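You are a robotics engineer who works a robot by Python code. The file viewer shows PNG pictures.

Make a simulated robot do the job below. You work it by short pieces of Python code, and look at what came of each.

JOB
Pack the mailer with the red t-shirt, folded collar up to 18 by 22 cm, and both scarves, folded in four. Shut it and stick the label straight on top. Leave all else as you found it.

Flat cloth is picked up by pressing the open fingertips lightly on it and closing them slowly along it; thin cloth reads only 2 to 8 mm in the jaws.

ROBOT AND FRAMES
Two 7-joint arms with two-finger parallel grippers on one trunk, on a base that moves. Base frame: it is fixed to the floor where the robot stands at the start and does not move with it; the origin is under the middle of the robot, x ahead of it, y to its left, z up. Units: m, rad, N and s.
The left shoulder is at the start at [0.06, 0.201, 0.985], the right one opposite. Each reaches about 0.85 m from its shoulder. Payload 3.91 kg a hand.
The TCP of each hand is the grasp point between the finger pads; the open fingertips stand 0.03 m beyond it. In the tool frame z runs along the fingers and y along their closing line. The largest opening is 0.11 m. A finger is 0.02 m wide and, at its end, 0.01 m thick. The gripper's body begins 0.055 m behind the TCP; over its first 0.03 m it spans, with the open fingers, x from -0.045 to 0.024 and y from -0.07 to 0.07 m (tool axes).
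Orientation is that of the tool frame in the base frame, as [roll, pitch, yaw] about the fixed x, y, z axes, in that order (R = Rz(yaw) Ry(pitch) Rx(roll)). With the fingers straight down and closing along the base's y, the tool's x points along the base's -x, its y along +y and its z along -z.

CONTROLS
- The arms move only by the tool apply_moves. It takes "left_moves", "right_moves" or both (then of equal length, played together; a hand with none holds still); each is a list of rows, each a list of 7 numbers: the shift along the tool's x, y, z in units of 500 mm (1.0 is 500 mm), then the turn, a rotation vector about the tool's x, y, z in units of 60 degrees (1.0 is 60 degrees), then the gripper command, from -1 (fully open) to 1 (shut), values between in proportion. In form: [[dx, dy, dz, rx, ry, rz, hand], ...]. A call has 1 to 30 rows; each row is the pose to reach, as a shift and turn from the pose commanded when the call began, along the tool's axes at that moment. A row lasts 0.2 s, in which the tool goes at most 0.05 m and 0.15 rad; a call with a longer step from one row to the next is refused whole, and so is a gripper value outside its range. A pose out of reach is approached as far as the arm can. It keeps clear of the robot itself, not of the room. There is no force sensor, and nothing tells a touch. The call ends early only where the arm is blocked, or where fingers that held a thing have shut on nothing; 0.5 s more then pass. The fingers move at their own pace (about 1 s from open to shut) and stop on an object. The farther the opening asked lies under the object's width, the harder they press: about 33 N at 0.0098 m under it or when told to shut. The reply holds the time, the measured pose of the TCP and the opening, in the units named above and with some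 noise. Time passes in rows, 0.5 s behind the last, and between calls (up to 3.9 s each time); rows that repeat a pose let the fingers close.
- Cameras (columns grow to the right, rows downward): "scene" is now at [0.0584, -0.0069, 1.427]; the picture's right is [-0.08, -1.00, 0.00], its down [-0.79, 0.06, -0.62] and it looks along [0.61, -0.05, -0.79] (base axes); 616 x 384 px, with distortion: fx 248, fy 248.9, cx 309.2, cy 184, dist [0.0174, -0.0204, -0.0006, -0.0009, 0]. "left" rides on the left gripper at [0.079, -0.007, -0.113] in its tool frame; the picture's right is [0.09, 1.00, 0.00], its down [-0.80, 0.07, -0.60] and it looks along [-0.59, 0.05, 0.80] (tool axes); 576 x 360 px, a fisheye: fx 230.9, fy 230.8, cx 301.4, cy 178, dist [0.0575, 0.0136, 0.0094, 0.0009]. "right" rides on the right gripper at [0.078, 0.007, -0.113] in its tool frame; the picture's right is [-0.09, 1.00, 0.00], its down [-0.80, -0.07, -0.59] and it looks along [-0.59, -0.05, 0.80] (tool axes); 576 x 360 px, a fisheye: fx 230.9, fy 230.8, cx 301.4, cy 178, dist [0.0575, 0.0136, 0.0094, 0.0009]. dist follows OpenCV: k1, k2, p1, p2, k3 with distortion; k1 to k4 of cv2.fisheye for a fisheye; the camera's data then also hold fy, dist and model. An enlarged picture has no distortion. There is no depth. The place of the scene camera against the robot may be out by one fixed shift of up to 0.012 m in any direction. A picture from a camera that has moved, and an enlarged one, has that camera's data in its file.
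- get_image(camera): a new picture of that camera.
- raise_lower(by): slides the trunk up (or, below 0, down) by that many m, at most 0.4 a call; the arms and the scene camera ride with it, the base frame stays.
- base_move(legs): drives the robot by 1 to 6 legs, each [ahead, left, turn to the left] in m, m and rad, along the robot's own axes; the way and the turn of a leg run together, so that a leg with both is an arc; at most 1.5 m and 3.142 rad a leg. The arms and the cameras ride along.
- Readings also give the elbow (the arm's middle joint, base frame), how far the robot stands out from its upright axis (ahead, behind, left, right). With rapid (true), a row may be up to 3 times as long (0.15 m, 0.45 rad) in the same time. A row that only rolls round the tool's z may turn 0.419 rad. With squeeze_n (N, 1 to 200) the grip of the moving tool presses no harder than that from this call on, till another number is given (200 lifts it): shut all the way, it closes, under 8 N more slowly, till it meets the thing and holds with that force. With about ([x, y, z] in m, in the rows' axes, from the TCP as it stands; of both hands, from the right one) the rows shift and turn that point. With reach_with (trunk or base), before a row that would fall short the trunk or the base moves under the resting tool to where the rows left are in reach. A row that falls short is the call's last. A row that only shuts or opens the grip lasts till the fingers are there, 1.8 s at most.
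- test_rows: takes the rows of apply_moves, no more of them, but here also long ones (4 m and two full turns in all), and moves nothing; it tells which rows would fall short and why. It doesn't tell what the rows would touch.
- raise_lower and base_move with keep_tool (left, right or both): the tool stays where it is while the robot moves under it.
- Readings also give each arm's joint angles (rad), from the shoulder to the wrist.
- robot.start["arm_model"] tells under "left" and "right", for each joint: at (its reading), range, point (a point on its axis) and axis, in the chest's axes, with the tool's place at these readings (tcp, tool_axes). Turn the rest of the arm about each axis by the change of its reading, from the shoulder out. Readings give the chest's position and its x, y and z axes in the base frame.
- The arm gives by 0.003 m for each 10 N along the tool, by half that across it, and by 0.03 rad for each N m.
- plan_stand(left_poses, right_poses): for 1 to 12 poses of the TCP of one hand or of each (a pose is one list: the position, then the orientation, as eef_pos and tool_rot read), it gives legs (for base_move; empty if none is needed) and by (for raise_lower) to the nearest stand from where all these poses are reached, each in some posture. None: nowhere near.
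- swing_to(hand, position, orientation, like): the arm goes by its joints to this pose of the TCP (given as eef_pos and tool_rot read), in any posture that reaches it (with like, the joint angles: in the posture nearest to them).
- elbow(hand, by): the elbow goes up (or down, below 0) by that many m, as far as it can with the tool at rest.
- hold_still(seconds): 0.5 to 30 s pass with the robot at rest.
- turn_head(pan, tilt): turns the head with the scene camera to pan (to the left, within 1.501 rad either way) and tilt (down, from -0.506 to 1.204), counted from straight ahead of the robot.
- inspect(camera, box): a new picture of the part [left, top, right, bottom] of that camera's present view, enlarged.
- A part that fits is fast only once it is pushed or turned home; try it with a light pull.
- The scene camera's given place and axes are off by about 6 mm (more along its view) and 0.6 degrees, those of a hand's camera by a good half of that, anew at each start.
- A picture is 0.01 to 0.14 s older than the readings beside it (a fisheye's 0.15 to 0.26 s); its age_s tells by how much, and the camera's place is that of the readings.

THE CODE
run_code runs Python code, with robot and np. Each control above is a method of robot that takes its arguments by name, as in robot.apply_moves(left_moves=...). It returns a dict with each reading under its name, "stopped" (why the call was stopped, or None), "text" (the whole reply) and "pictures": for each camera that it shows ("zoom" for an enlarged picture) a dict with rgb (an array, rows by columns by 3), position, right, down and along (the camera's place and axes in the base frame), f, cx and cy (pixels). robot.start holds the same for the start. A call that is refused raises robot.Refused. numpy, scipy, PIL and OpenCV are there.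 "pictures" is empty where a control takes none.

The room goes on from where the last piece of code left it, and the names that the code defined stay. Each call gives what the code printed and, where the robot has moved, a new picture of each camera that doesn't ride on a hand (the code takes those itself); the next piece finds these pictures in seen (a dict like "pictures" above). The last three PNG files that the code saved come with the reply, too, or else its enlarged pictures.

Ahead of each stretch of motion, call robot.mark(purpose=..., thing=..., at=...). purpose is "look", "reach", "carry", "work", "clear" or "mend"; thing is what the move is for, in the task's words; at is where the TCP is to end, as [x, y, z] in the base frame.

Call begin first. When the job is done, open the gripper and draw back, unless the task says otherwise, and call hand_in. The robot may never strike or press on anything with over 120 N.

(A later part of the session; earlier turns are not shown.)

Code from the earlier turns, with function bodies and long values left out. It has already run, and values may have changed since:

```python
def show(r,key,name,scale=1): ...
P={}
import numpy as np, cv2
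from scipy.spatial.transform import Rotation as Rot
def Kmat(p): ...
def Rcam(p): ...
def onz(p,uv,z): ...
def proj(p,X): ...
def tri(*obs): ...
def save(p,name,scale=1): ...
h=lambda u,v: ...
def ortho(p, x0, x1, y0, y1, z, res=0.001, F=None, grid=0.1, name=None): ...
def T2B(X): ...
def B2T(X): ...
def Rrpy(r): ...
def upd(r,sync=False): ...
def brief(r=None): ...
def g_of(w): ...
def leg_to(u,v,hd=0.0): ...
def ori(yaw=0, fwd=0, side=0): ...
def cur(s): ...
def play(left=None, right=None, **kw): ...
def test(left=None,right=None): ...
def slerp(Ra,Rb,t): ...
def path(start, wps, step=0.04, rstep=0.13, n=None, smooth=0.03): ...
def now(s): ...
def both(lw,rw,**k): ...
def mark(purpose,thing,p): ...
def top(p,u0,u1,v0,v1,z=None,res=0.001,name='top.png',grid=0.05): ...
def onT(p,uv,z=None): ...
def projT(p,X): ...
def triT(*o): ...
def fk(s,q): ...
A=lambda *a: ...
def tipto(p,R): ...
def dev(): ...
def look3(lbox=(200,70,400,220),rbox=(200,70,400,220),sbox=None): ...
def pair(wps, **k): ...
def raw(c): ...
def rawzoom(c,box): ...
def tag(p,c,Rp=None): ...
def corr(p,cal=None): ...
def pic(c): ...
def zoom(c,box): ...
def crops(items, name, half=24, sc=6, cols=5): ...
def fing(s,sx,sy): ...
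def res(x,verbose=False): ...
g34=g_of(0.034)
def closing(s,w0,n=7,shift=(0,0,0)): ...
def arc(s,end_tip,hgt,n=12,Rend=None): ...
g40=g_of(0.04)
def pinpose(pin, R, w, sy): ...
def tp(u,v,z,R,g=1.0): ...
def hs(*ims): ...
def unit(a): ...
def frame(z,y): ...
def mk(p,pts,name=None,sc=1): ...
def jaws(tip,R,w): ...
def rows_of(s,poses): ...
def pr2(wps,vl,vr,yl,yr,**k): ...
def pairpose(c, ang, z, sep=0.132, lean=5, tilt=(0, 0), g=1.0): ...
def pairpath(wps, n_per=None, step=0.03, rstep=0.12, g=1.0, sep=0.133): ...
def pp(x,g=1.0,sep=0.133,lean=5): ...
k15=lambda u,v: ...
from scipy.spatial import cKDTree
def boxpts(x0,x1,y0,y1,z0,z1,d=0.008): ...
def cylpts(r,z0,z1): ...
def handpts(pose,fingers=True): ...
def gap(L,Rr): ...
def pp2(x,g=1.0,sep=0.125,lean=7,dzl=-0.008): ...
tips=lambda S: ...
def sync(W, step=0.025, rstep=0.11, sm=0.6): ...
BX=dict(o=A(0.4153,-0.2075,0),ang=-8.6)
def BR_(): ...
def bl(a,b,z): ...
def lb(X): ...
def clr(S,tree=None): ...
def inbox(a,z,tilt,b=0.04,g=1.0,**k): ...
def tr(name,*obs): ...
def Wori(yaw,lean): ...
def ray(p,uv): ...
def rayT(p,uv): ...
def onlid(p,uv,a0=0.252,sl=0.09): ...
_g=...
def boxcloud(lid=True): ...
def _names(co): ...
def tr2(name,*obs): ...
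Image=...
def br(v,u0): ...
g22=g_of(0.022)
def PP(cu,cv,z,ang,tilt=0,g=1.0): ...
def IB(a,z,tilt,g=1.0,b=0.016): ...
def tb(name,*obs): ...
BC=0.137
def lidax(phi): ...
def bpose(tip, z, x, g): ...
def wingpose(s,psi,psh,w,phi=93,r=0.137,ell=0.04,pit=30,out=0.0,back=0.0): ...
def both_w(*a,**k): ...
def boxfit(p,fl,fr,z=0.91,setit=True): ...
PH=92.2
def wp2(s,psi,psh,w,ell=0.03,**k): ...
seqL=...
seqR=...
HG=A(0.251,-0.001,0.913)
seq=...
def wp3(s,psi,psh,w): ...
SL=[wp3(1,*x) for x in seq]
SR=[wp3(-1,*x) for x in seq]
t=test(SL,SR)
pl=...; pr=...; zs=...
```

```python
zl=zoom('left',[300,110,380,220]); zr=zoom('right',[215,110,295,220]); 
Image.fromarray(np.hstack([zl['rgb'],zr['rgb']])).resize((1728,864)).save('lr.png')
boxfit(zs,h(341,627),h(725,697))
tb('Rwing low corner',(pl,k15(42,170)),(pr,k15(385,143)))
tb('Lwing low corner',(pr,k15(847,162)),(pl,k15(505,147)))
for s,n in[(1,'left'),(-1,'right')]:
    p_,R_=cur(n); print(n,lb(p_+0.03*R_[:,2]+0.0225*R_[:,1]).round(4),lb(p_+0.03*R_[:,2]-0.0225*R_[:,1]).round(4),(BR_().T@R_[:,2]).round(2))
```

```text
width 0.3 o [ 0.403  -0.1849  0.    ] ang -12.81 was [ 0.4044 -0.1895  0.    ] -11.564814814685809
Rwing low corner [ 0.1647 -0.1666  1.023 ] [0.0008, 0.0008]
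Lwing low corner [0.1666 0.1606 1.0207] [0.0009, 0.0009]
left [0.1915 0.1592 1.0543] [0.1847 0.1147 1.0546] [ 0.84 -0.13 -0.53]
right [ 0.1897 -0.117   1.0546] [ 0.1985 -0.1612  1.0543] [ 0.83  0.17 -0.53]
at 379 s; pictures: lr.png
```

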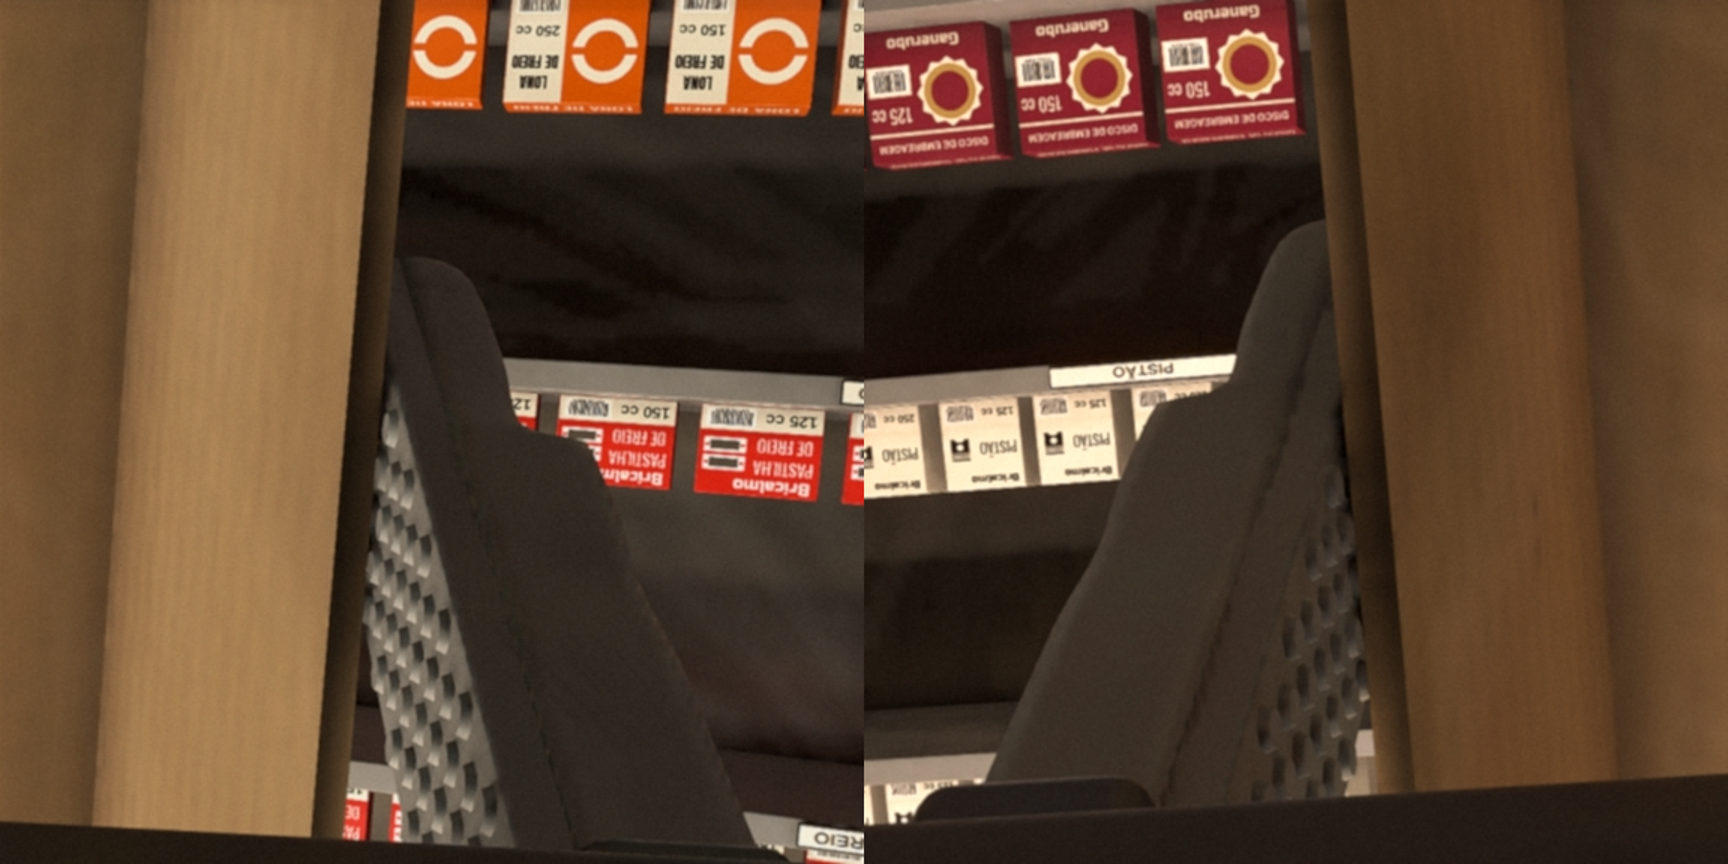

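```python
a_,b_=P['labR'],P['labL']
def tT(name,*obs):
    X,e=triT(*obs); print(name,X.round(4),e); return X
tT('label far-left',(a_,h(631,961)),(b_,h(656,831)))
tT('block top far-left',(a_,h(600,1017)),(b_,h(833,818)))
tT('block top far-right',(a_,h(170,866)),(b_,h(612,994)))
for n,uv in dict(fr=(560,50),br=(116,440),fl=(980,420)).items(): print(n,onT(a_,h(*uv),0.80))
print('L',onT(b_,h(297,195),0.8),onT(b_,h(875,408),0.8))
for zz in(0.885,0.89,0.895,0.9):
    print(zz,[onT(a_,h(*uv),zz)[:2].round(4) for uv in[(631,961),(355,853),(883,534),(950,583)]])
print('box back corners',bl(0.252,0.149,0.8),bl(0.252,-0.149,0.8))
```

```text
label far-left [ 0.8018 -0.2755  0.8764] [0.0002, 0.0002]
block top far-left [ 0.8283 -0.2549  0.8743] [0.0002, 0.0002]
block top far-right [ 0.8281 -0.372   0.8741] [0.0006, 0.0006]
fr [ 0.7218 -0.3702  0.8   ]
br [ 0.8292 -0.3699  0.8   ]
fl [ 0.7231 -0.2518  0.8   ]
L [ 0.723  -0.2579  0.8   ] [ 0.8301 -0.2597  0.8   ]
0.885 [array([ 0.7884, -0.2927]), array([ 0.7875, -0.3658]), array([ 0.6791, -0.3673]), array([ 0.6792, -0.3501])]
0.89 [array([ 0.7808, -0.3025]), array([ 0.7799, -0.3735]), array([ 0.6747, -0.375 ]), array([ 0.6747, -0.3583])]
0.895 [array([ 0.7731, -0.3123]), array([ 0.7723, -0.3812]), array([ 0.6702, -0.3826]), array([ 0.6703, -0.3664])]
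0.9 [array([ 0.7655, -0.3222]), array([ 0.7647, -0.3889]), array([ 0.6658, -0.3903]), array([ 0.6659, -0.3746])]
box back corners [ 0.6818 -0.0954  0.8   ] [ 0.6157 -0.386   0.8   ]
at 379 s; pictures: none, as the robot has not moved
```

```python
FL_=0.078; RL_=0.250
def flappose(psi,psh,w,phi=92.5,b=-0.02,ell=0.028,lean=15,back=0.0,shift=0.0):
    rh,nh=lidax(phi); a_=np.radians(psi); b_=np.radians(psh); p_=np.radians(lean); oh=A(0,-1,0)
    wv=rh*np.cos(a_)+nh*np.sin(a_); mv=rh*np.sin(a_)-nh*np.cos(a_)
    ev=rh*np.cos(b_)+nh*np.sin(b_); mh=rh*np.sin(b_)-nh*np.cos(b_)
    F=(FL_*wv-ell*ev if psi<=psh else (FL_-ell)*wv)+0.0015*mv
    tip=HG+RL_*rh+A(0,b,0)+F-w/2*mh+0.01*np.sin(p_)*ev+back*wv+shift*mv
    return bpose(tip,-ev*np.cos(p_)-oh*np.sin(p_),oh*np.cos(p_)-ev*np.sin(p_),g_of(w))
def vpose(s,phi,beta,w=0.06,r=0.175,d=0.052,o=0.0,pit=22):
    # wing finger's inner tip edge at depth d, o outside the crease plane; the other finger goes behind the lid
    rh,nh=lidax(phi); oh=A(0,s,0); b_=np.radians(beta); p_=np.radians(pit)
    yv=nh*np.cos(b_)+oh*np.sin(b_); ev=oh*np.cos(b_)-nh*np.sin(b_)
    F=HG+oh*(BC+0.0015+o)+r*rh+d*nh
    tip=F-w/2*yv+0.008*np.sin(p_)*ev
    return bpose(tip,-ev*np.cos(p_)-rh*np.sin(p_),ev*np.sin(p_)-rh*np.cos(p_),g_of(w))
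for be in(0,8,14,22):
    for pit in(15,30):
        Lq=[vpose(1,92.5,0,o=0.11,pit=pit),vpose(1,92.5,be,pit=pit),vpose(1,75,22,pit=pit),vpose(1,50,22,pit=pit),vpose(1,28,22,pit=pit)]
        Rq=[vpose(-1,92.5,0,o=0.11,pit=pit),vpose(-1,92.5,be,pit=pit),vpose(-1,75,22,pit=pit),vpose(-1,50,22,pit=pit),vpose(-1,28,22,pit=pit)]
        print(be,pit,end=' '); t=test(Lq,Rq)
t=test(None,[flappose(-2,30,0.034,back=0.05),flappose(-2,30,0.034),flappose(36,80,0.034),flappose(120,80,0.034)])
print(robot.start['arm_model']['left'][5] if isinstance(robot.start['arm_model']['left'],list) else robot.start['arm_model']['left'].keys())
```

```text
0 15 left hand would fall short: row 1, 2 (row 1: joint 4, 6 at its end (1 is at the shoulder); short by 0.01 m and 0.087 rad; another posture of the arm reaches the last pose; with reach_with the robot looks for a place from which the rows are in reach)
0 30 left hand would fall short: row 1, 2 (row 1: joint 6 at its end (1 is at the shoulder); short by 0.015 m and 0.14 rad; another posture of the arm reaches the last pose; with reach_with the robot looks for a place from which the rows are in reach)
8 15 left hand would fall short: row 1, 2 (row 1: joint 4, 6 at its end (1 is at the shoulder); short by 0.01 m and 0.087 rad; another posture of the arm reaches the last pose; with reach_with the robot looks for a place from which the rows are in reach)
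8 30 left hand would fall short: row 1, 2, 3 (row 1: joint 6 at its end (1 is at the shoulder); short by 0.015 m and 0.14 rad; another posture of the arm reaches the last pose; with reach_with the robot looks for a place from which the rows are in reach)
right hand would fall short: row 5 (row 5: joint 7 at its end (1 is at the shoulder); short by 0.035 m and 0.192 rad; another posture of the arm reaches the last pose; with reach_with the robot looks for a place from which the rows are in reach)
14 15 left hand would fall short: row 1, 2, 3 (row 1: joint 4, 6 at its end (1 is at the shoulder); short by 0.01 m and 0.087 rad; another posture of the arm reaches the last pose; with reach_with the robot looks for a place from which the rows are in reach)
14 30 left hand would fall short: row 1, 2, 3 (row 1: joint 6 at its end (1 is at the shoulder); short by 0.015 m and 0.14 rad; another posture of the arm reaches the last pose; with reach_with the robot looks for a place from which the rows are in reach)
right hand would fall short: row 5 (row 5: joint 7 at its end (1 is at the shoulder); short by 0.033 m and 0.192 rad; another posture of the arm reaches the last pose; with reach_with the robot looks for a place from which the rows are in reach)
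22 15 left hand would fall short: row 1, 2, 3 (row 1: joint 4, 6 at its end (1 is at the shoulder); short by 0.01 m and 0.087 rad; another posture of the arm reaches the last pose; with reach_with the robot looks for a place from which the rows are in reach)
22 30 left hand would fall short: row 1, 2, 3 (row 1: joint 6 at its end (1 is at the shoulder); short by 0.015 m and 0.14 rad; another posture of the arm reaches the last pose; with reach_with the robot looks for a place from which the rows are in reach)
right hand would fall short: row 5 (row 5: joint 7 at its end (1 is at the shoulder); short by 0.032 m and 0.175 rad; another posture of the arm reaches the last pose; with reach_with the robot looks for a place from which the rows are in reach)
every row is in reach
dict_keys(['at', 'range', 'point', 'axis', 'slides', 'tcp', 'tool_axes'])
at 379 s; pictures: scene
```

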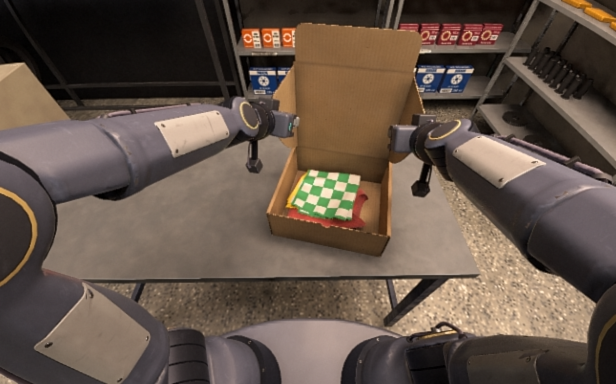

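```python
def lpush(phi,o=0.0,r=0.175,d=0.046):
    q=vpose(1,phi,-25,w=0.003,r=r,d=d,o=o+0.003,pit=20); return q
relL=wingpose(1,62,80,0.045,phi=PH,ell=0.036,r=0.139,back=0.022); relR=wingpose(-1,62,80,0.045,phi=PH,ell=0.036,r=0.139,back=0.022)
rel2L=wingpose(1,58,76,0.04,phi=PH,ell=0.036,r=0.142,back=0.065); rel2R=wingpose(-1,62,80,0.04,phi=PH,ell=0.036,r=0.15,back=0.06)
Lw=lpush(92.5,o=0.115,d=0.06); Fp=flappose(-2,30,0.034,back=0.045,shift=0.005)
Wq=[(relL,relR),(rel2L,rel2R),
    (tp(*bl(0.145,0.225,1.08),slerp(rel2L[1],Lw[1],0.4),g22),tp(*bl(0.15,-0.125,1.17),slerp(rel2R[1],Fp[1],0.4),g34)),
    (tp(*bl(0.175,0.255,1.085),slerp(rel2L[1],Lw[1],0.8),g_of(0.003)),tp(*bl(0.195,-0.06,1.25),slerp(rel2R[1],Fp[1],0.8),g34)),(Lw,Fp)]
SL,SR=sync(Wq,step=0.025,rstep=0.13)
print(np.c_[lb(tips(SL)),lb(tips(SR))].round(3))
t=test(SL,SR); print(len(SL),t['text'][:200])
if 'every row' in t['text']:
    mark('reach','mailer front flap',SR[-1][0])
    play(SL,SR); brief(); dev()
    pl=pic('left'); pr=pic('right')
    zs=zoom('scene',[220,10,490,260]); save(zs,'zs.png',2); save(pl,'l.png',1.5); save(pr,'r.png',1.5)
```

```text
[[ 0.176  0.155  1.055  0.177 -0.157  1.056]
 [ 0.157  0.168  1.057  0.158 -0.166  1.061]
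 [ 0.14   0.179  1.06   0.142 -0.168  1.071]
 [ 0.138  0.189  1.064  0.141 -0.16   1.091]
 [ 0.14   0.199  1.069  0.144 -0.151  1.113]
 [ 0.142  0.209  1.073  0.146 -0.141  1.135]
 [ 0.144  0.219  1.077  0.149 -0.131  1.157]
 [ 0.148  0.228  1.08   0.154 -0.119  1.177]
 [ 0.154  0.234  1.081  0.163 -0.106  1.194]
 [ 0.16   0.24   1.083  0.173 -0.092  1.211]
 [ 0.167  0.247  1.084  0.183 -0.078  1.228]
 [ 0.173  0.253  1.085  0.193 -0.064  1.244]
 [ 0.179  0.256  1.086  0.21  -0.053  1.251]
 [ 0.186  0.257  1.087  0.232 -0.042  1.252]
 [ 0.192  0.258  1.089  0.253 -0.032  1.253]
 [ 0.199  0.259  1.09   0.275 -0.021  1.254]]
every row is in reach
16 every row is in reach
t 383.8 stopped None
left T [0.6473 0.0519 1.1015] w 0.0025 z [ 0.19 -0.91 -0.36] y [ 0.97  0.22 -0.04] elb [0.32 0.14 1.24] q [-0.05  0.65 -0.51  1.06  1.16  1.61 -1.76]
right T [ 0.6512 -0.2708  1.2816] w 0.0339 z [ 0.49  0.15 -0.86] y [-0.86  0.2  -0.46] elb [ 0.33 -0.32  1.24] q [-0.49  0.83 -1.12  0.08  0.71  1.82 -1.28]
base T [ 0.048  -0.1374] head -0.01 chest z 0.9841
left meas-cmd mm [-1.5  1.2  0.3] tip z 1.0907 w 0.0025
right meas-cmd mm [-0.2  0.1  1.4] tip z 1.2559 w 0.0339
at 384 s; pictures: scene, zs.png, l.png, r.png
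```

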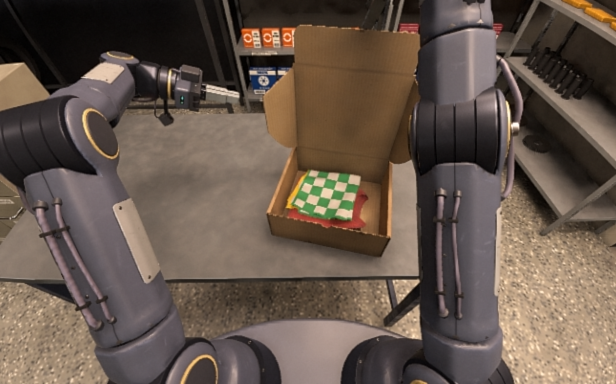

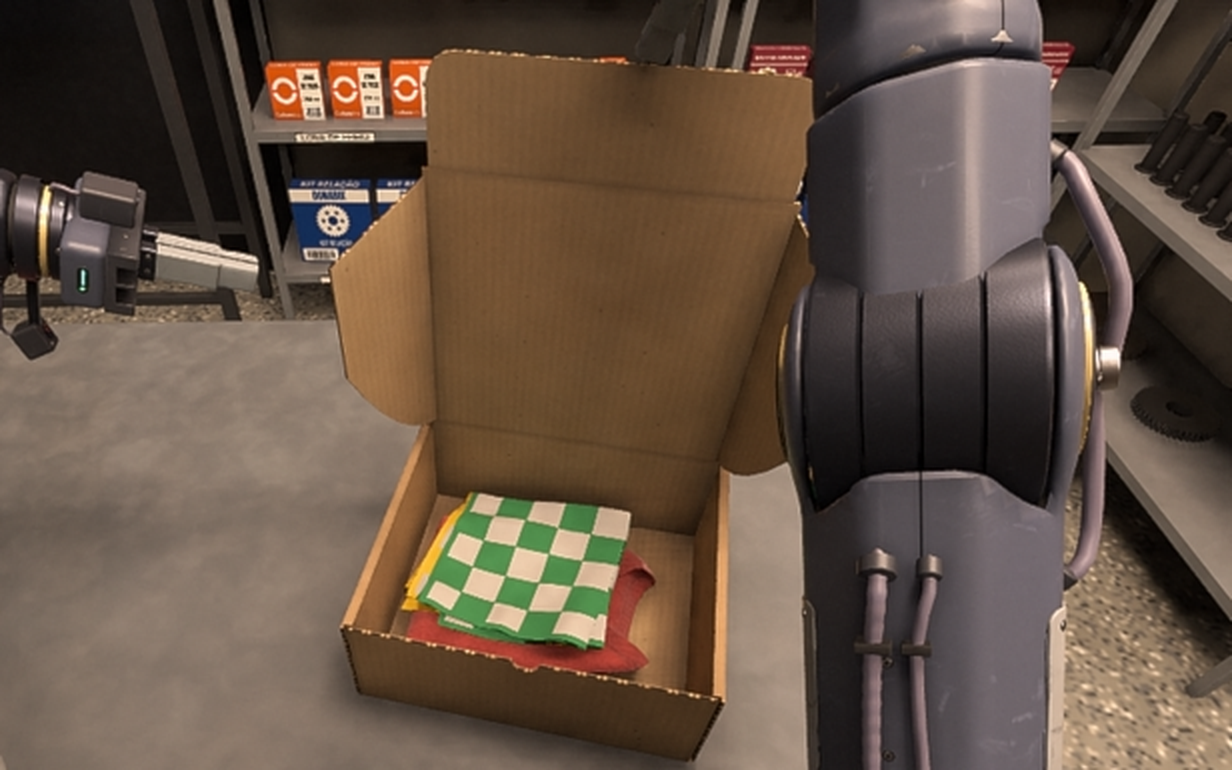

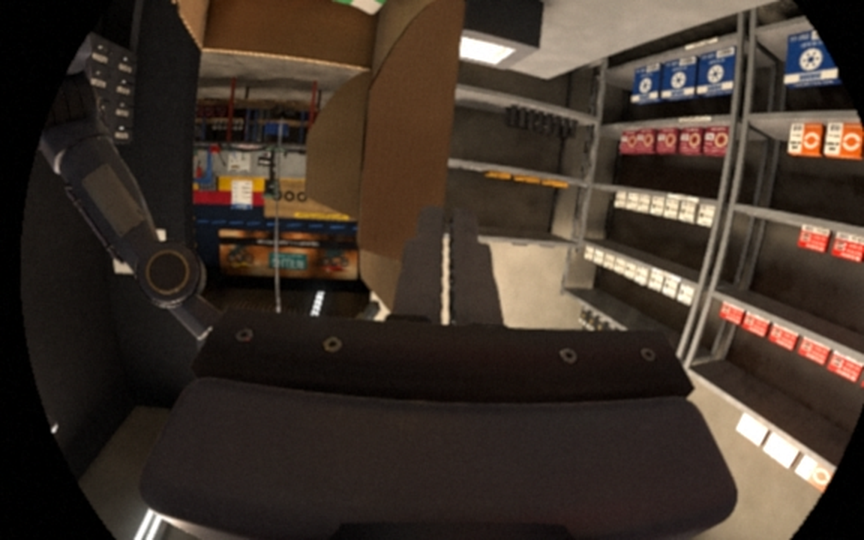

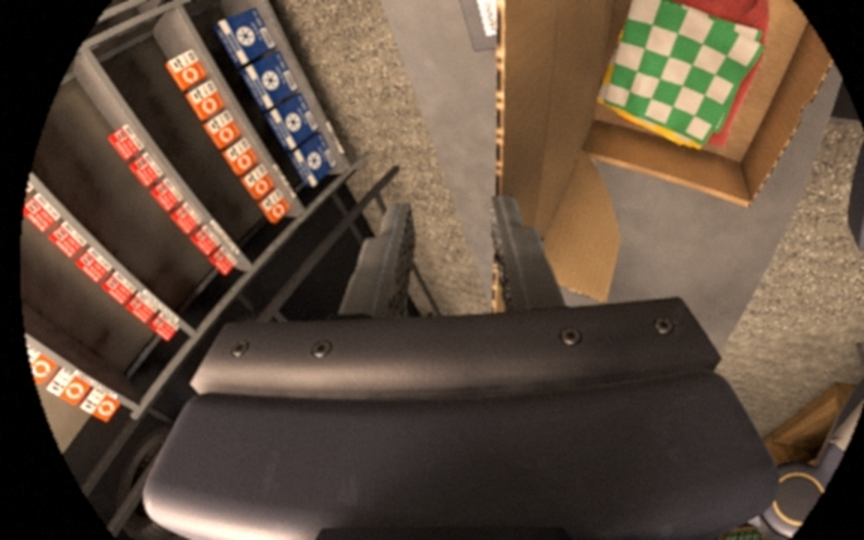

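```python
zr=zoom('right',[260,60,400,200]); save(zr,'zr.png',1.5)
za=zoom('scene',[330,5,400,55]); save(za,'za.png',1.5)
boxfit(zs,h(341,627),h(725,697))
print('crease ends',lb(onT(zs,h(422,166),1.1625)),lb(onT(zs,h(800,202),1.1625)))
print('flap top',lb(onT(zs,h(445,50),1.2405)),lb(onT(zs,h(780,72),1.2405)))
print('flap top from hand cam',[lb(onT(pr,k15(*uv),1.2405)).round(4) for uv in[(499,20),(498,150),(496,280)]])
print('wing L',lb(onT(zs,h(331,268),1.12)))
tb('wing L top',(zs,h(331,268)),(pr,k15(604,303)))
p_,R_=cur('right'); print(lb(p_+0.03*R_[:,2]+0.017*R_[:,1]).round(4),lb(p_+0.03*R_[:,2]-0.017*R_[:,1]).round(4))
```

```text
width 0.3002 o [ 0.4042 -0.1844  0.    ] ang -12.78 was [ 0.403  -0.1849  0.    ] -12.80666181922939
crease ends [0.254  0.1343 1.1625] [ 0.2537 -0.139   1.1625]
flap top [0.255  0.1142 1.2405] [ 0.2592 -0.1027  1.2405]
flap top from hand cam [array([ 0.2536, -0.1064,  1.2405]), array([ 0.2547, -0.0563,  1.2405]), array([0.2554, 0.0305, 1.2405])]
wing L [0.1729 0.1848 1.12  ]
wing L top [0.1741 0.1852 1.119 ] [0.0003, 0.0003]
[ 0.2586 -0.0218  1.2466] [ 0.2887 -0.0218  1.2623]
at 384 s; pictures: zr.png, za.png
```

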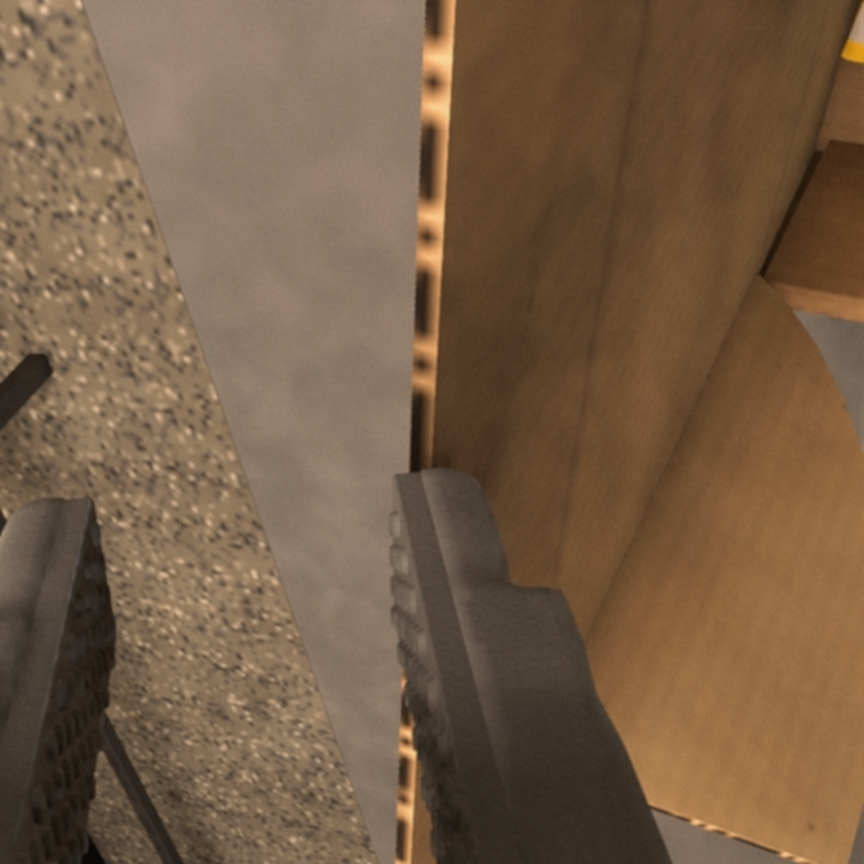

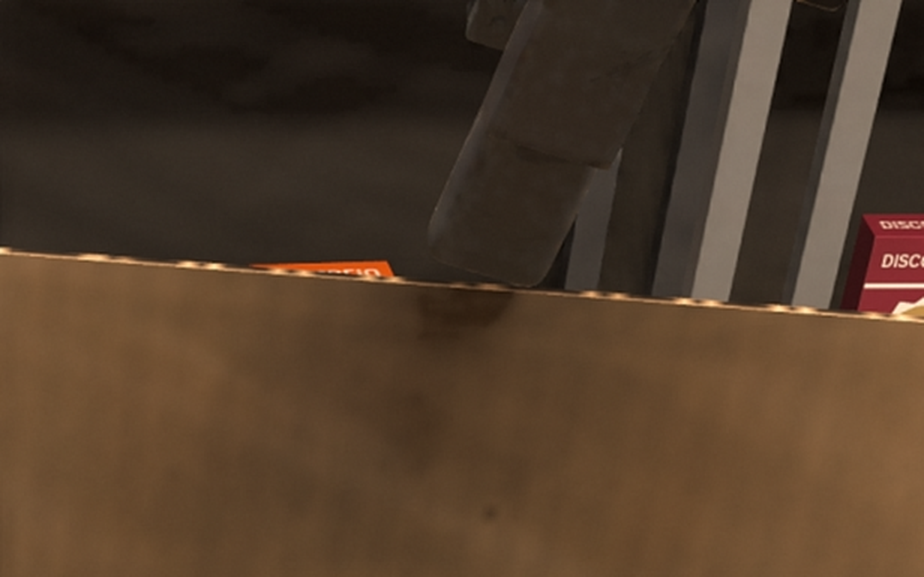

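```python
PH=90.8
def fp(psi,psh,w=0.034,**k): return flappose(psi,psh,w,phi=PH,**k)
seq=[fp(0,31,back=0.046,shift=0.002),fp(0,31,back=0.03,shift=0.003),fp(0,31,back=0.014,shift=0.004),fp(0,32,back=0.0,shift=0.004),fp(0,38,shift=0.002),fp(1,44)]
seq+=[fp(x,x+43) for x in(7,13,19,25,31)]+[fp(x,y) for x,y in[(38,78),(47,80),(57,80),(68,80),(80,80),(92,80),(103,80),(113,80),(121,80),(121,80)]]
for q in seq[:4]: print(lb(q[0]+0.03*q[1][:,2]+0.017*q[1][:,1]).round(4),lb(q[0]+0.03*q[1][:,2]-0.017*q[1][:,1]).round(4))
t=test(None,seq); print(len(seq),t['text'][:200])
if 'every row' in t['text']:
    mark('work','mailer front flap',seq[-1][0])
    play(None,seq); brief(); dev()
    pl=pic('left'); pr=pic('right')
    zs=zoom('scene',[220,10,490,260]); save(zs,'zs.png',2); save(pl,'l.png',1.5); save(pr,'r.png',1.5)
```

```text
[ 0.2431 -0.021   1.2478] [ 0.2725 -0.021   1.265 ]
[ 0.2439 -0.021   1.2318] [ 0.2733 -0.021   1.2489]
[ 0.2447 -0.021   1.2158] [ 0.2741 -0.021   1.2329]
[ 0.2452 -0.021   1.2015] [ 0.2742 -0.021   1.2192]
every row is in reach
21 every row is in reach
t 388.2 stopped None
left T [0.6478 0.0515 1.1012] w 0.0025 z [ 0.19 -0.91 -0.36] y [ 0.97  0.22 -0.04] elb [0.32 0.14 1.24] q [-0.04  0.66 -0.51  1.05  1.16  1.61 -1.76]
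right T [ 0.5683 -0.2509  1.1307] w 0.0347 z [ 0.98  0.04 -0.17] y [-0.17  0.03 -0.98] elb [ 0.09 -0.28  1.32] q [-1.65  0.54 -1.44  2.08  0.37 -0.34 -1.66]
base T [ 0.048  -0.1374] head -0.01 chest z 0.9834
left meas-cmd mm [-0.9  0.8 -0. ] tip z 1.0904 w 0.0025
right meas-cmd mm [-1.5  0.6  2.4] tip z 1.1256 w 0.0347
at 388 s; pictures: scene, zs.png, l.png, r.png
```

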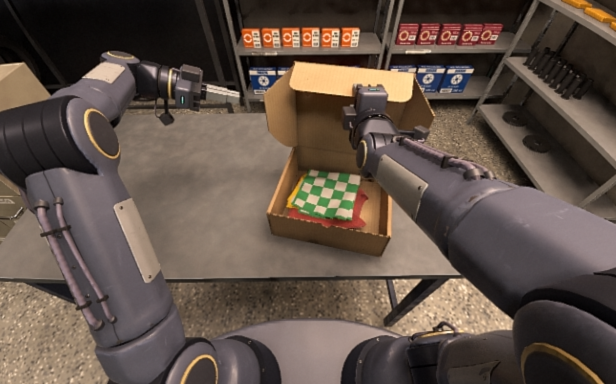

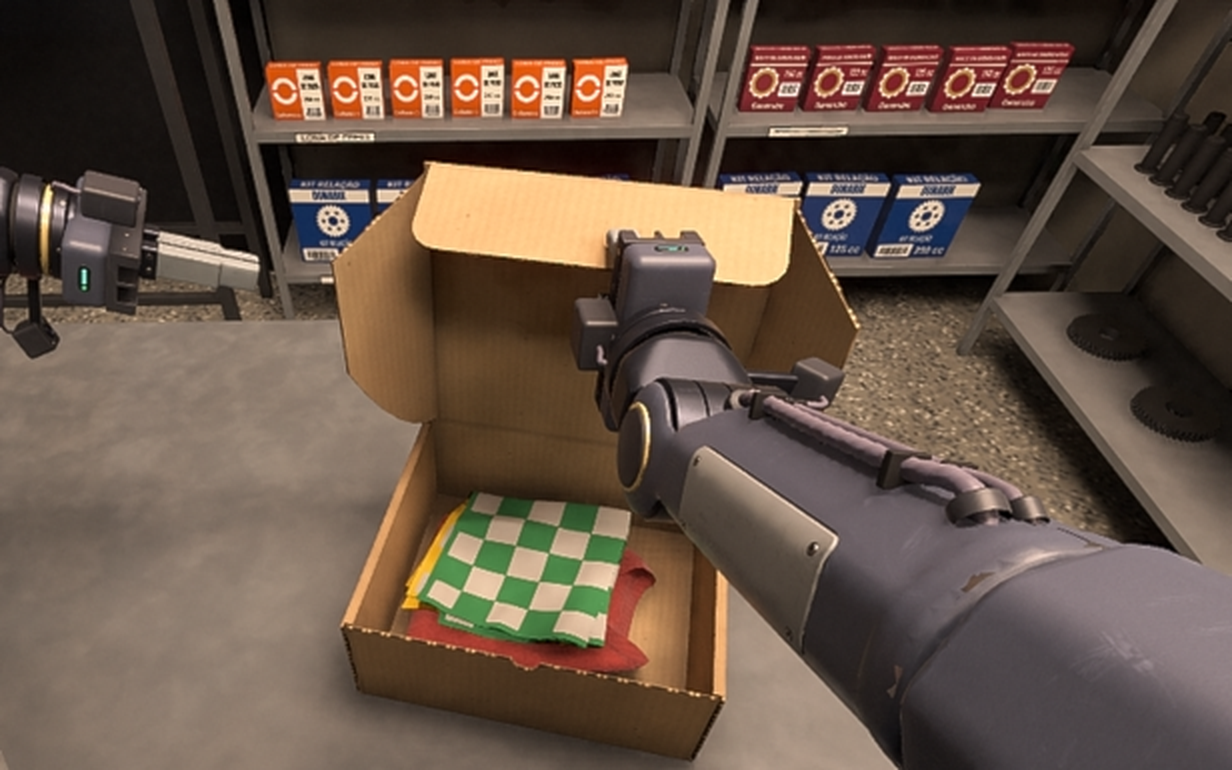

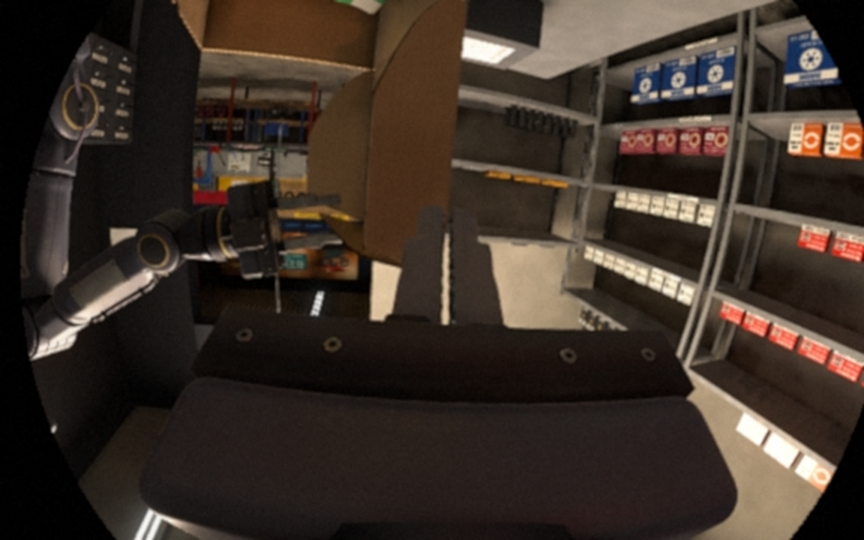

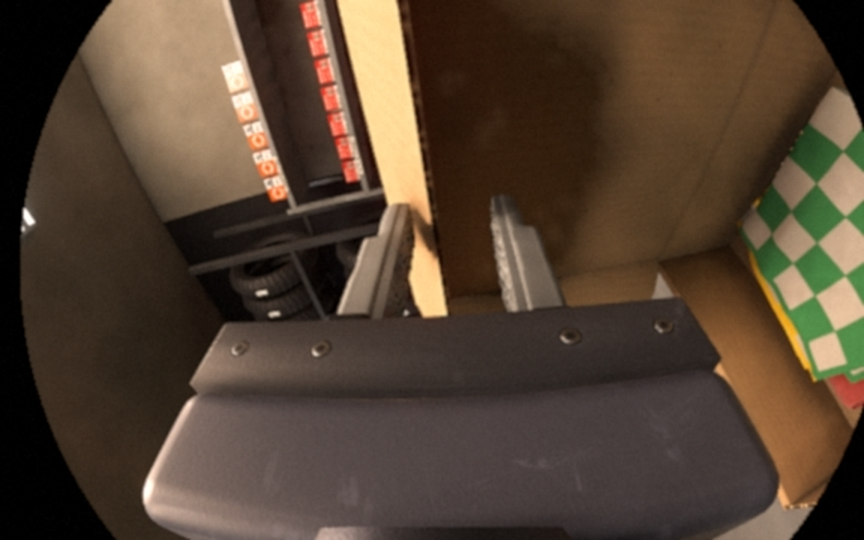

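```python
PH=90.5
def rv(phi,beta,o=-0.005,w=0.064,r=0.175): return vpose(-1,phi,beta,w=w,r=r,d=0.05,o=o,pit=15)
Rw=rv(PH,12,o=0.085,w=0.07)
a1=fp(100,80,ell=0.022); a2=fp(80,80,ell=0.012); a3=fp(76,80,ell=-0.015)
rw=[a1,a2,a3,tp(*bl(0.125,-0.10,1.155),slerp(a3[1],Rw[1],0.3),g40),tp(*bl(0.125,-0.21,1.125),slerp(a3[1],Rw[1],0.65),g_of(0.05)),tp(*bl(0.175,-0.255,1.10),slerp(a3[1],Rw[1],0.9),g_of(0.07)),Rw]
SR=path(now('right'),rw,step=0.028,rstep=0.13)
print(lb(tips(SR)).round(3))
def lidcloud(phi,psw,psf):
    rh,nh=lidax(phi); X=[]
    G=_g[(_g[:,1]<=1.162)]; 
    for b_,z_ in G[::3]:
        r_=z_-0.912; d_=abs(b_)-0.146
        if d_<=0: X.append(HG+r_*rh+A(0,b_*BC/0.146,0))
        else: X.append(HG+r_*rh+A(0,np.sign(b_)*(BC+d_*np.cos(np.radians(psw))),0)+nh*d_*np.sin(np.radians(psw)))
    fv=rh*np.cos(np.radians(psf))+nh*np.sin(np.radians(psf))
    X+=[HG+RL_*rh+fv*d_+A(0,b_,0) for d_ in np.arange(0,0.079,0.006) for b_ in np.arange(-0.135,0.136,0.006)]
    return cKDTree(np.vstack([np.array(X)@BR_().T+BX['o'],boxcloud(False).data]))
print(clr(SR,lidcloud(PH,58,55)))
pull=[rv(PH,12,w=0.07)]+[rv(f,b) for f,b in[(85,14),(75,18),(60,22),(45,22),(30,22)]]
t=test(None,SR+pull); print(len(SR),t['text'][:200])
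```

```text
[[ 0.189 -0.021  1.145]
 [ 0.172 -0.023  1.161]
 [ 0.157 -0.032  1.167]
 [ 0.147 -0.048  1.165]
 [ 0.14  -0.066  1.161]
 [ 0.132 -0.085  1.157]
 [ 0.127 -0.105  1.153]
 [ 0.125 -0.127  1.147]
 [ 0.125 -0.149  1.14 ]
 [ 0.125 -0.171  1.134]
 [ 0.126 -0.193  1.129]
 [ 0.132 -0.212  1.122]
 [ 0.143 -0.226  1.115]
 [ 0.158 -0.239  1.108]
 [ 0.173 -0.247  1.102]
 [ 0.193 -0.244  1.097]
 [ 0.215 -0.232  1.092]
 [ 0.237 -0.219  1.088]]
[0.026 0.023 0.028 0.036 0.042 0.049 0.054 0.058 0.05  0.037 0.032 0.034 0.039 0.048 0.061 0.06  0.048 0.043]
right hand would fall short: row 19 (row 19: joint 1 at its end (1 is at the shoulder); short by 0.051 m and 0.0 rad; another posture of the arm reaches the last pose; with reach_with the robot looks for a place from which the rows are in reach)
18 right hand would fall short: row 19 (row 19: joint 1 at its end (1 is at the shoulder); short by 0.051 m and 0.0 rad; another posture of the arm reaches the last pose; with reach_with the robot looks
at 388 s; pictures: scene
```

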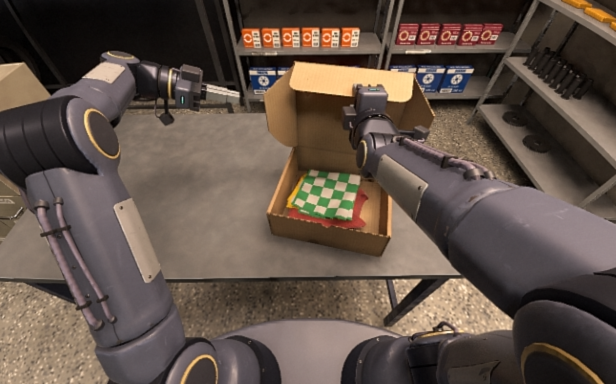

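```python
print(np.array(robot.start['arm_model']['right']['range']).round(2),np.array(robot.start['arm_model']['left']['range']).round(2))
S2=path(Rw,pull,step=0.03,rstep=0.2)
print(len(S2)); t=test(None,SR[1::2]+S2)
t=test(None,SR)
```

```text
[[-2.25  2.25]
 [-1.47  2.06]
 [-2.57  2.57]
 [ 0.03  2.65]
 [-2.86  2.86]
 [-2.01  2.01]
 [-3.    3.  ]] [[-2.25  2.25]
 [-1.47  2.06]
 [-2.57  2.57]
 [ 0.03  2.65]
 [-2.86  2.86]
 [-2.01  2.01]
 [-3.    3.  ]]
10
right hand would fall short: row 11, 12 (row 11: joint 1 at its end (1 is at the shoulder); short by 0.018 m and 0.0 rad; another posture of the arm reaches the last pose; with reach_with the robot looks for a place from which the rows are in reach)
every row is in reach
at 388 s; pictures: scene
```

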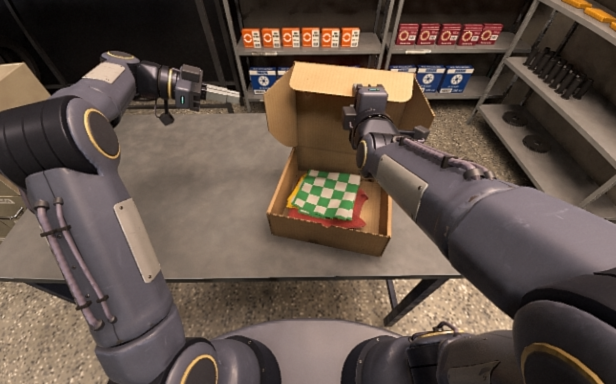

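```python
def pitched(R,deg):
    ax=np.cross(R[:,2],A(0,0,-1)); return Rot.from_rotvec(unit(ax)*np.radians(deg)).as_matrix()@R
best=None
for dp in(15,28,40):
    rw=[a1,a2,(a3[0],pitched(a3[1],dp*0.3),a3[2]),tp(*bl(0.125,-0.10,1.15),pitched(slerp(a3[1],Rw[1],0.25),dp),g40),tp(*bl(0.125,-0.21,1.12),pitched(slerp(a3[1],Rw[1],0.6),dp*0.8),g_of(0.05)),tp(*bl(0.175,-0.255,1.10),pitched(slerp(a3[1],Rw[1],0.88),dp*0.25),g_of(0.07)),Rw]
    SR=path(now('right'),rw,step=0.028,rstep=0.13)
    print(dp,len(SR),clr(SR,lidcloud(PH,58,55)).min(),end=' '); t=test(None,SR+S2)
    if best is None and 'every row' in t['text']: best=SR
```

```text
15 18 0.023 right hand would fall short: row 20, 21 (row 20: joint 1 at its end (1 is at the shoulder); short by 0.018 m and 0.0 rad; another posture of the arm reaches the last pose; with reach_with the robot looks for a place from which the rows are in reach)
28 19 0.023 right hand would fall short: row 21, 22 (row 21: joint 1 at its end (1 is at the shoulder); short by 0.018 m and 0.0 rad; another posture of the arm reaches the last pose; with reach_with the robot looks for a place from which the rows are in reach)
40 21 0.023 every row is in reach
at 388 s; pictures: scene
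```

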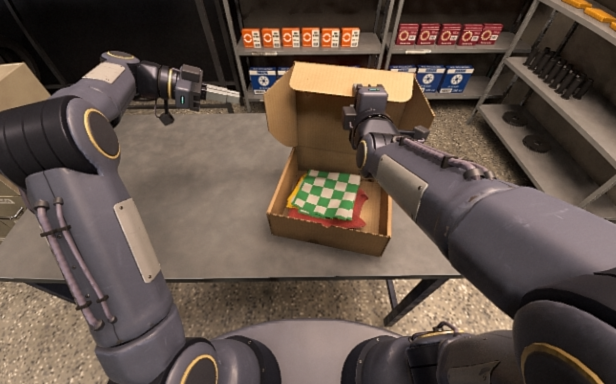

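```python
mark('reach','mailer lid, right wing',best[-1][0])
play(None,best); brief(); dev()
pl=pic('left'); pr=pic('right')
zs=zoom('scene',[220,10,490,260]); save(zs,'zs.png',2); save(pl,'l.png',1.5); save(pr,'r.png',1.5)
```

```text
t 393.7 stopped None
left T [0.6479 0.0503 1.1015] w 0.0025 z [ 0.19 -0.91 -0.36] y [ 0.97  0.22 -0.04] elb [0.32 0.14 1.24] q [-0.05  0.66 -0.51  1.05  1.16  1.61 -1.76]
right T [ 0.5865 -0.4801  1.0949] w 0.0694 z [ 0.02  0.97 -0.26] y [-1.    0.02  0.01] elb [ 0.31 -0.53  1.18] q [ 0.45  0.74 -0.08  0.77  0.97  2.01 -1.82]
base T [ 0.048  -0.1374] head -0.01 chest z 0.9837
left meas-cmd mm [-0.8 -0.4  0.3] tip z 1.0906 w 0.0025
right meas-cmd mm [-0.2 -0.4 -0.9] tip z 1.0871 w 0.0694
at 394 s; pictures: scene, zs.png, l.png, r.png
```

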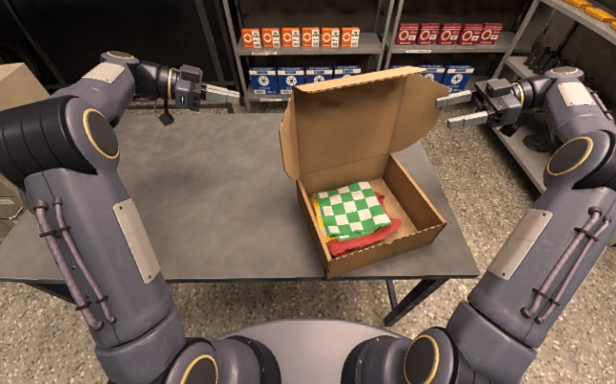

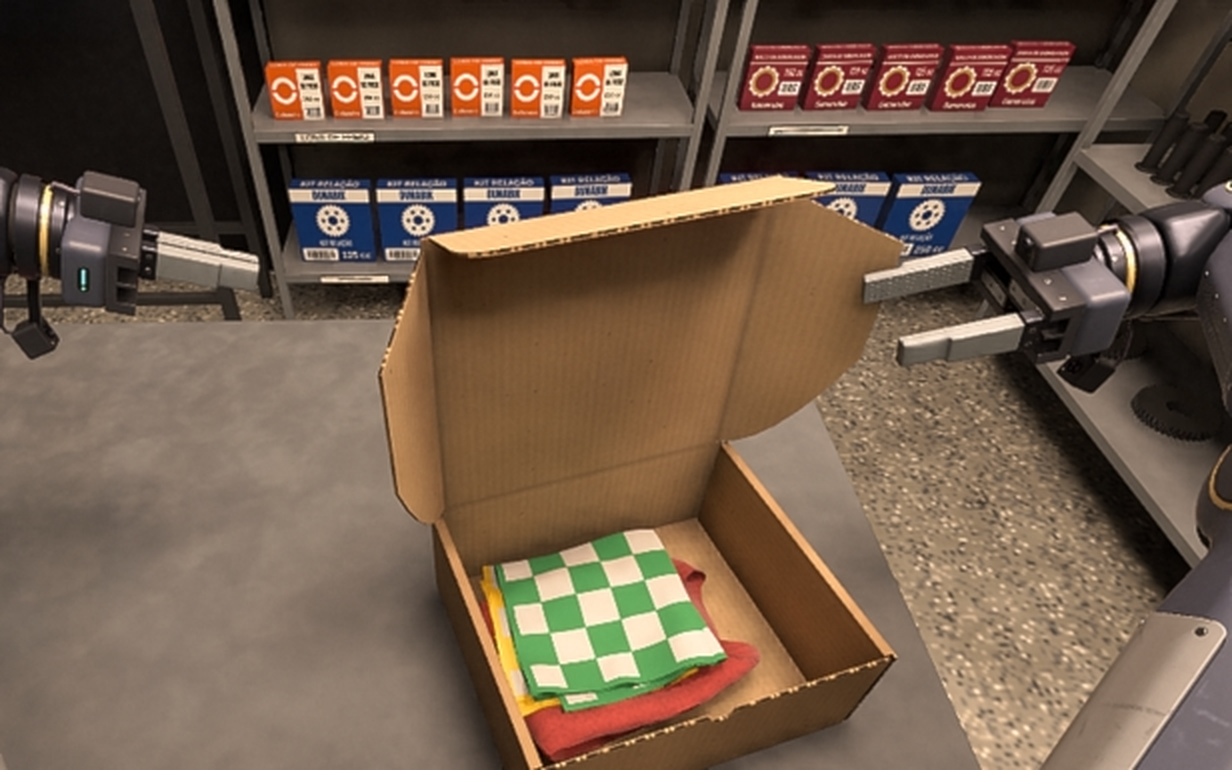

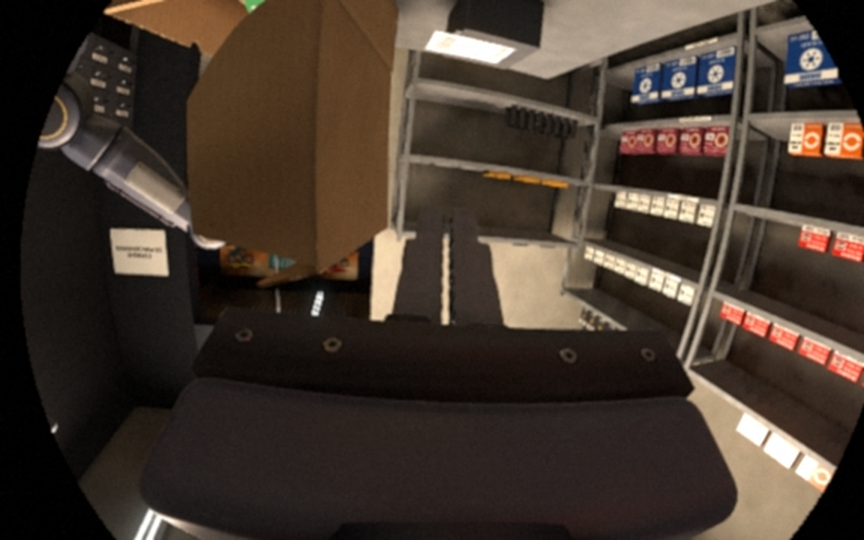

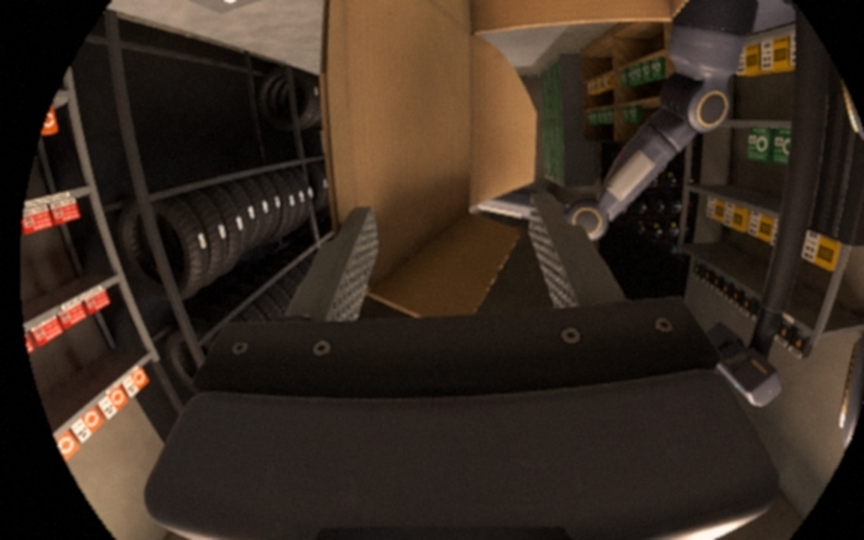

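```python
zs0=zoom('scene',[280,130,460,290]); save(zs0,'a.png',2)
zs1=zoom('scene',[260,50,480,190]); save(zs1,'b.png',2)
```

```text
at 394 s; pictures: a.png, b.png
```

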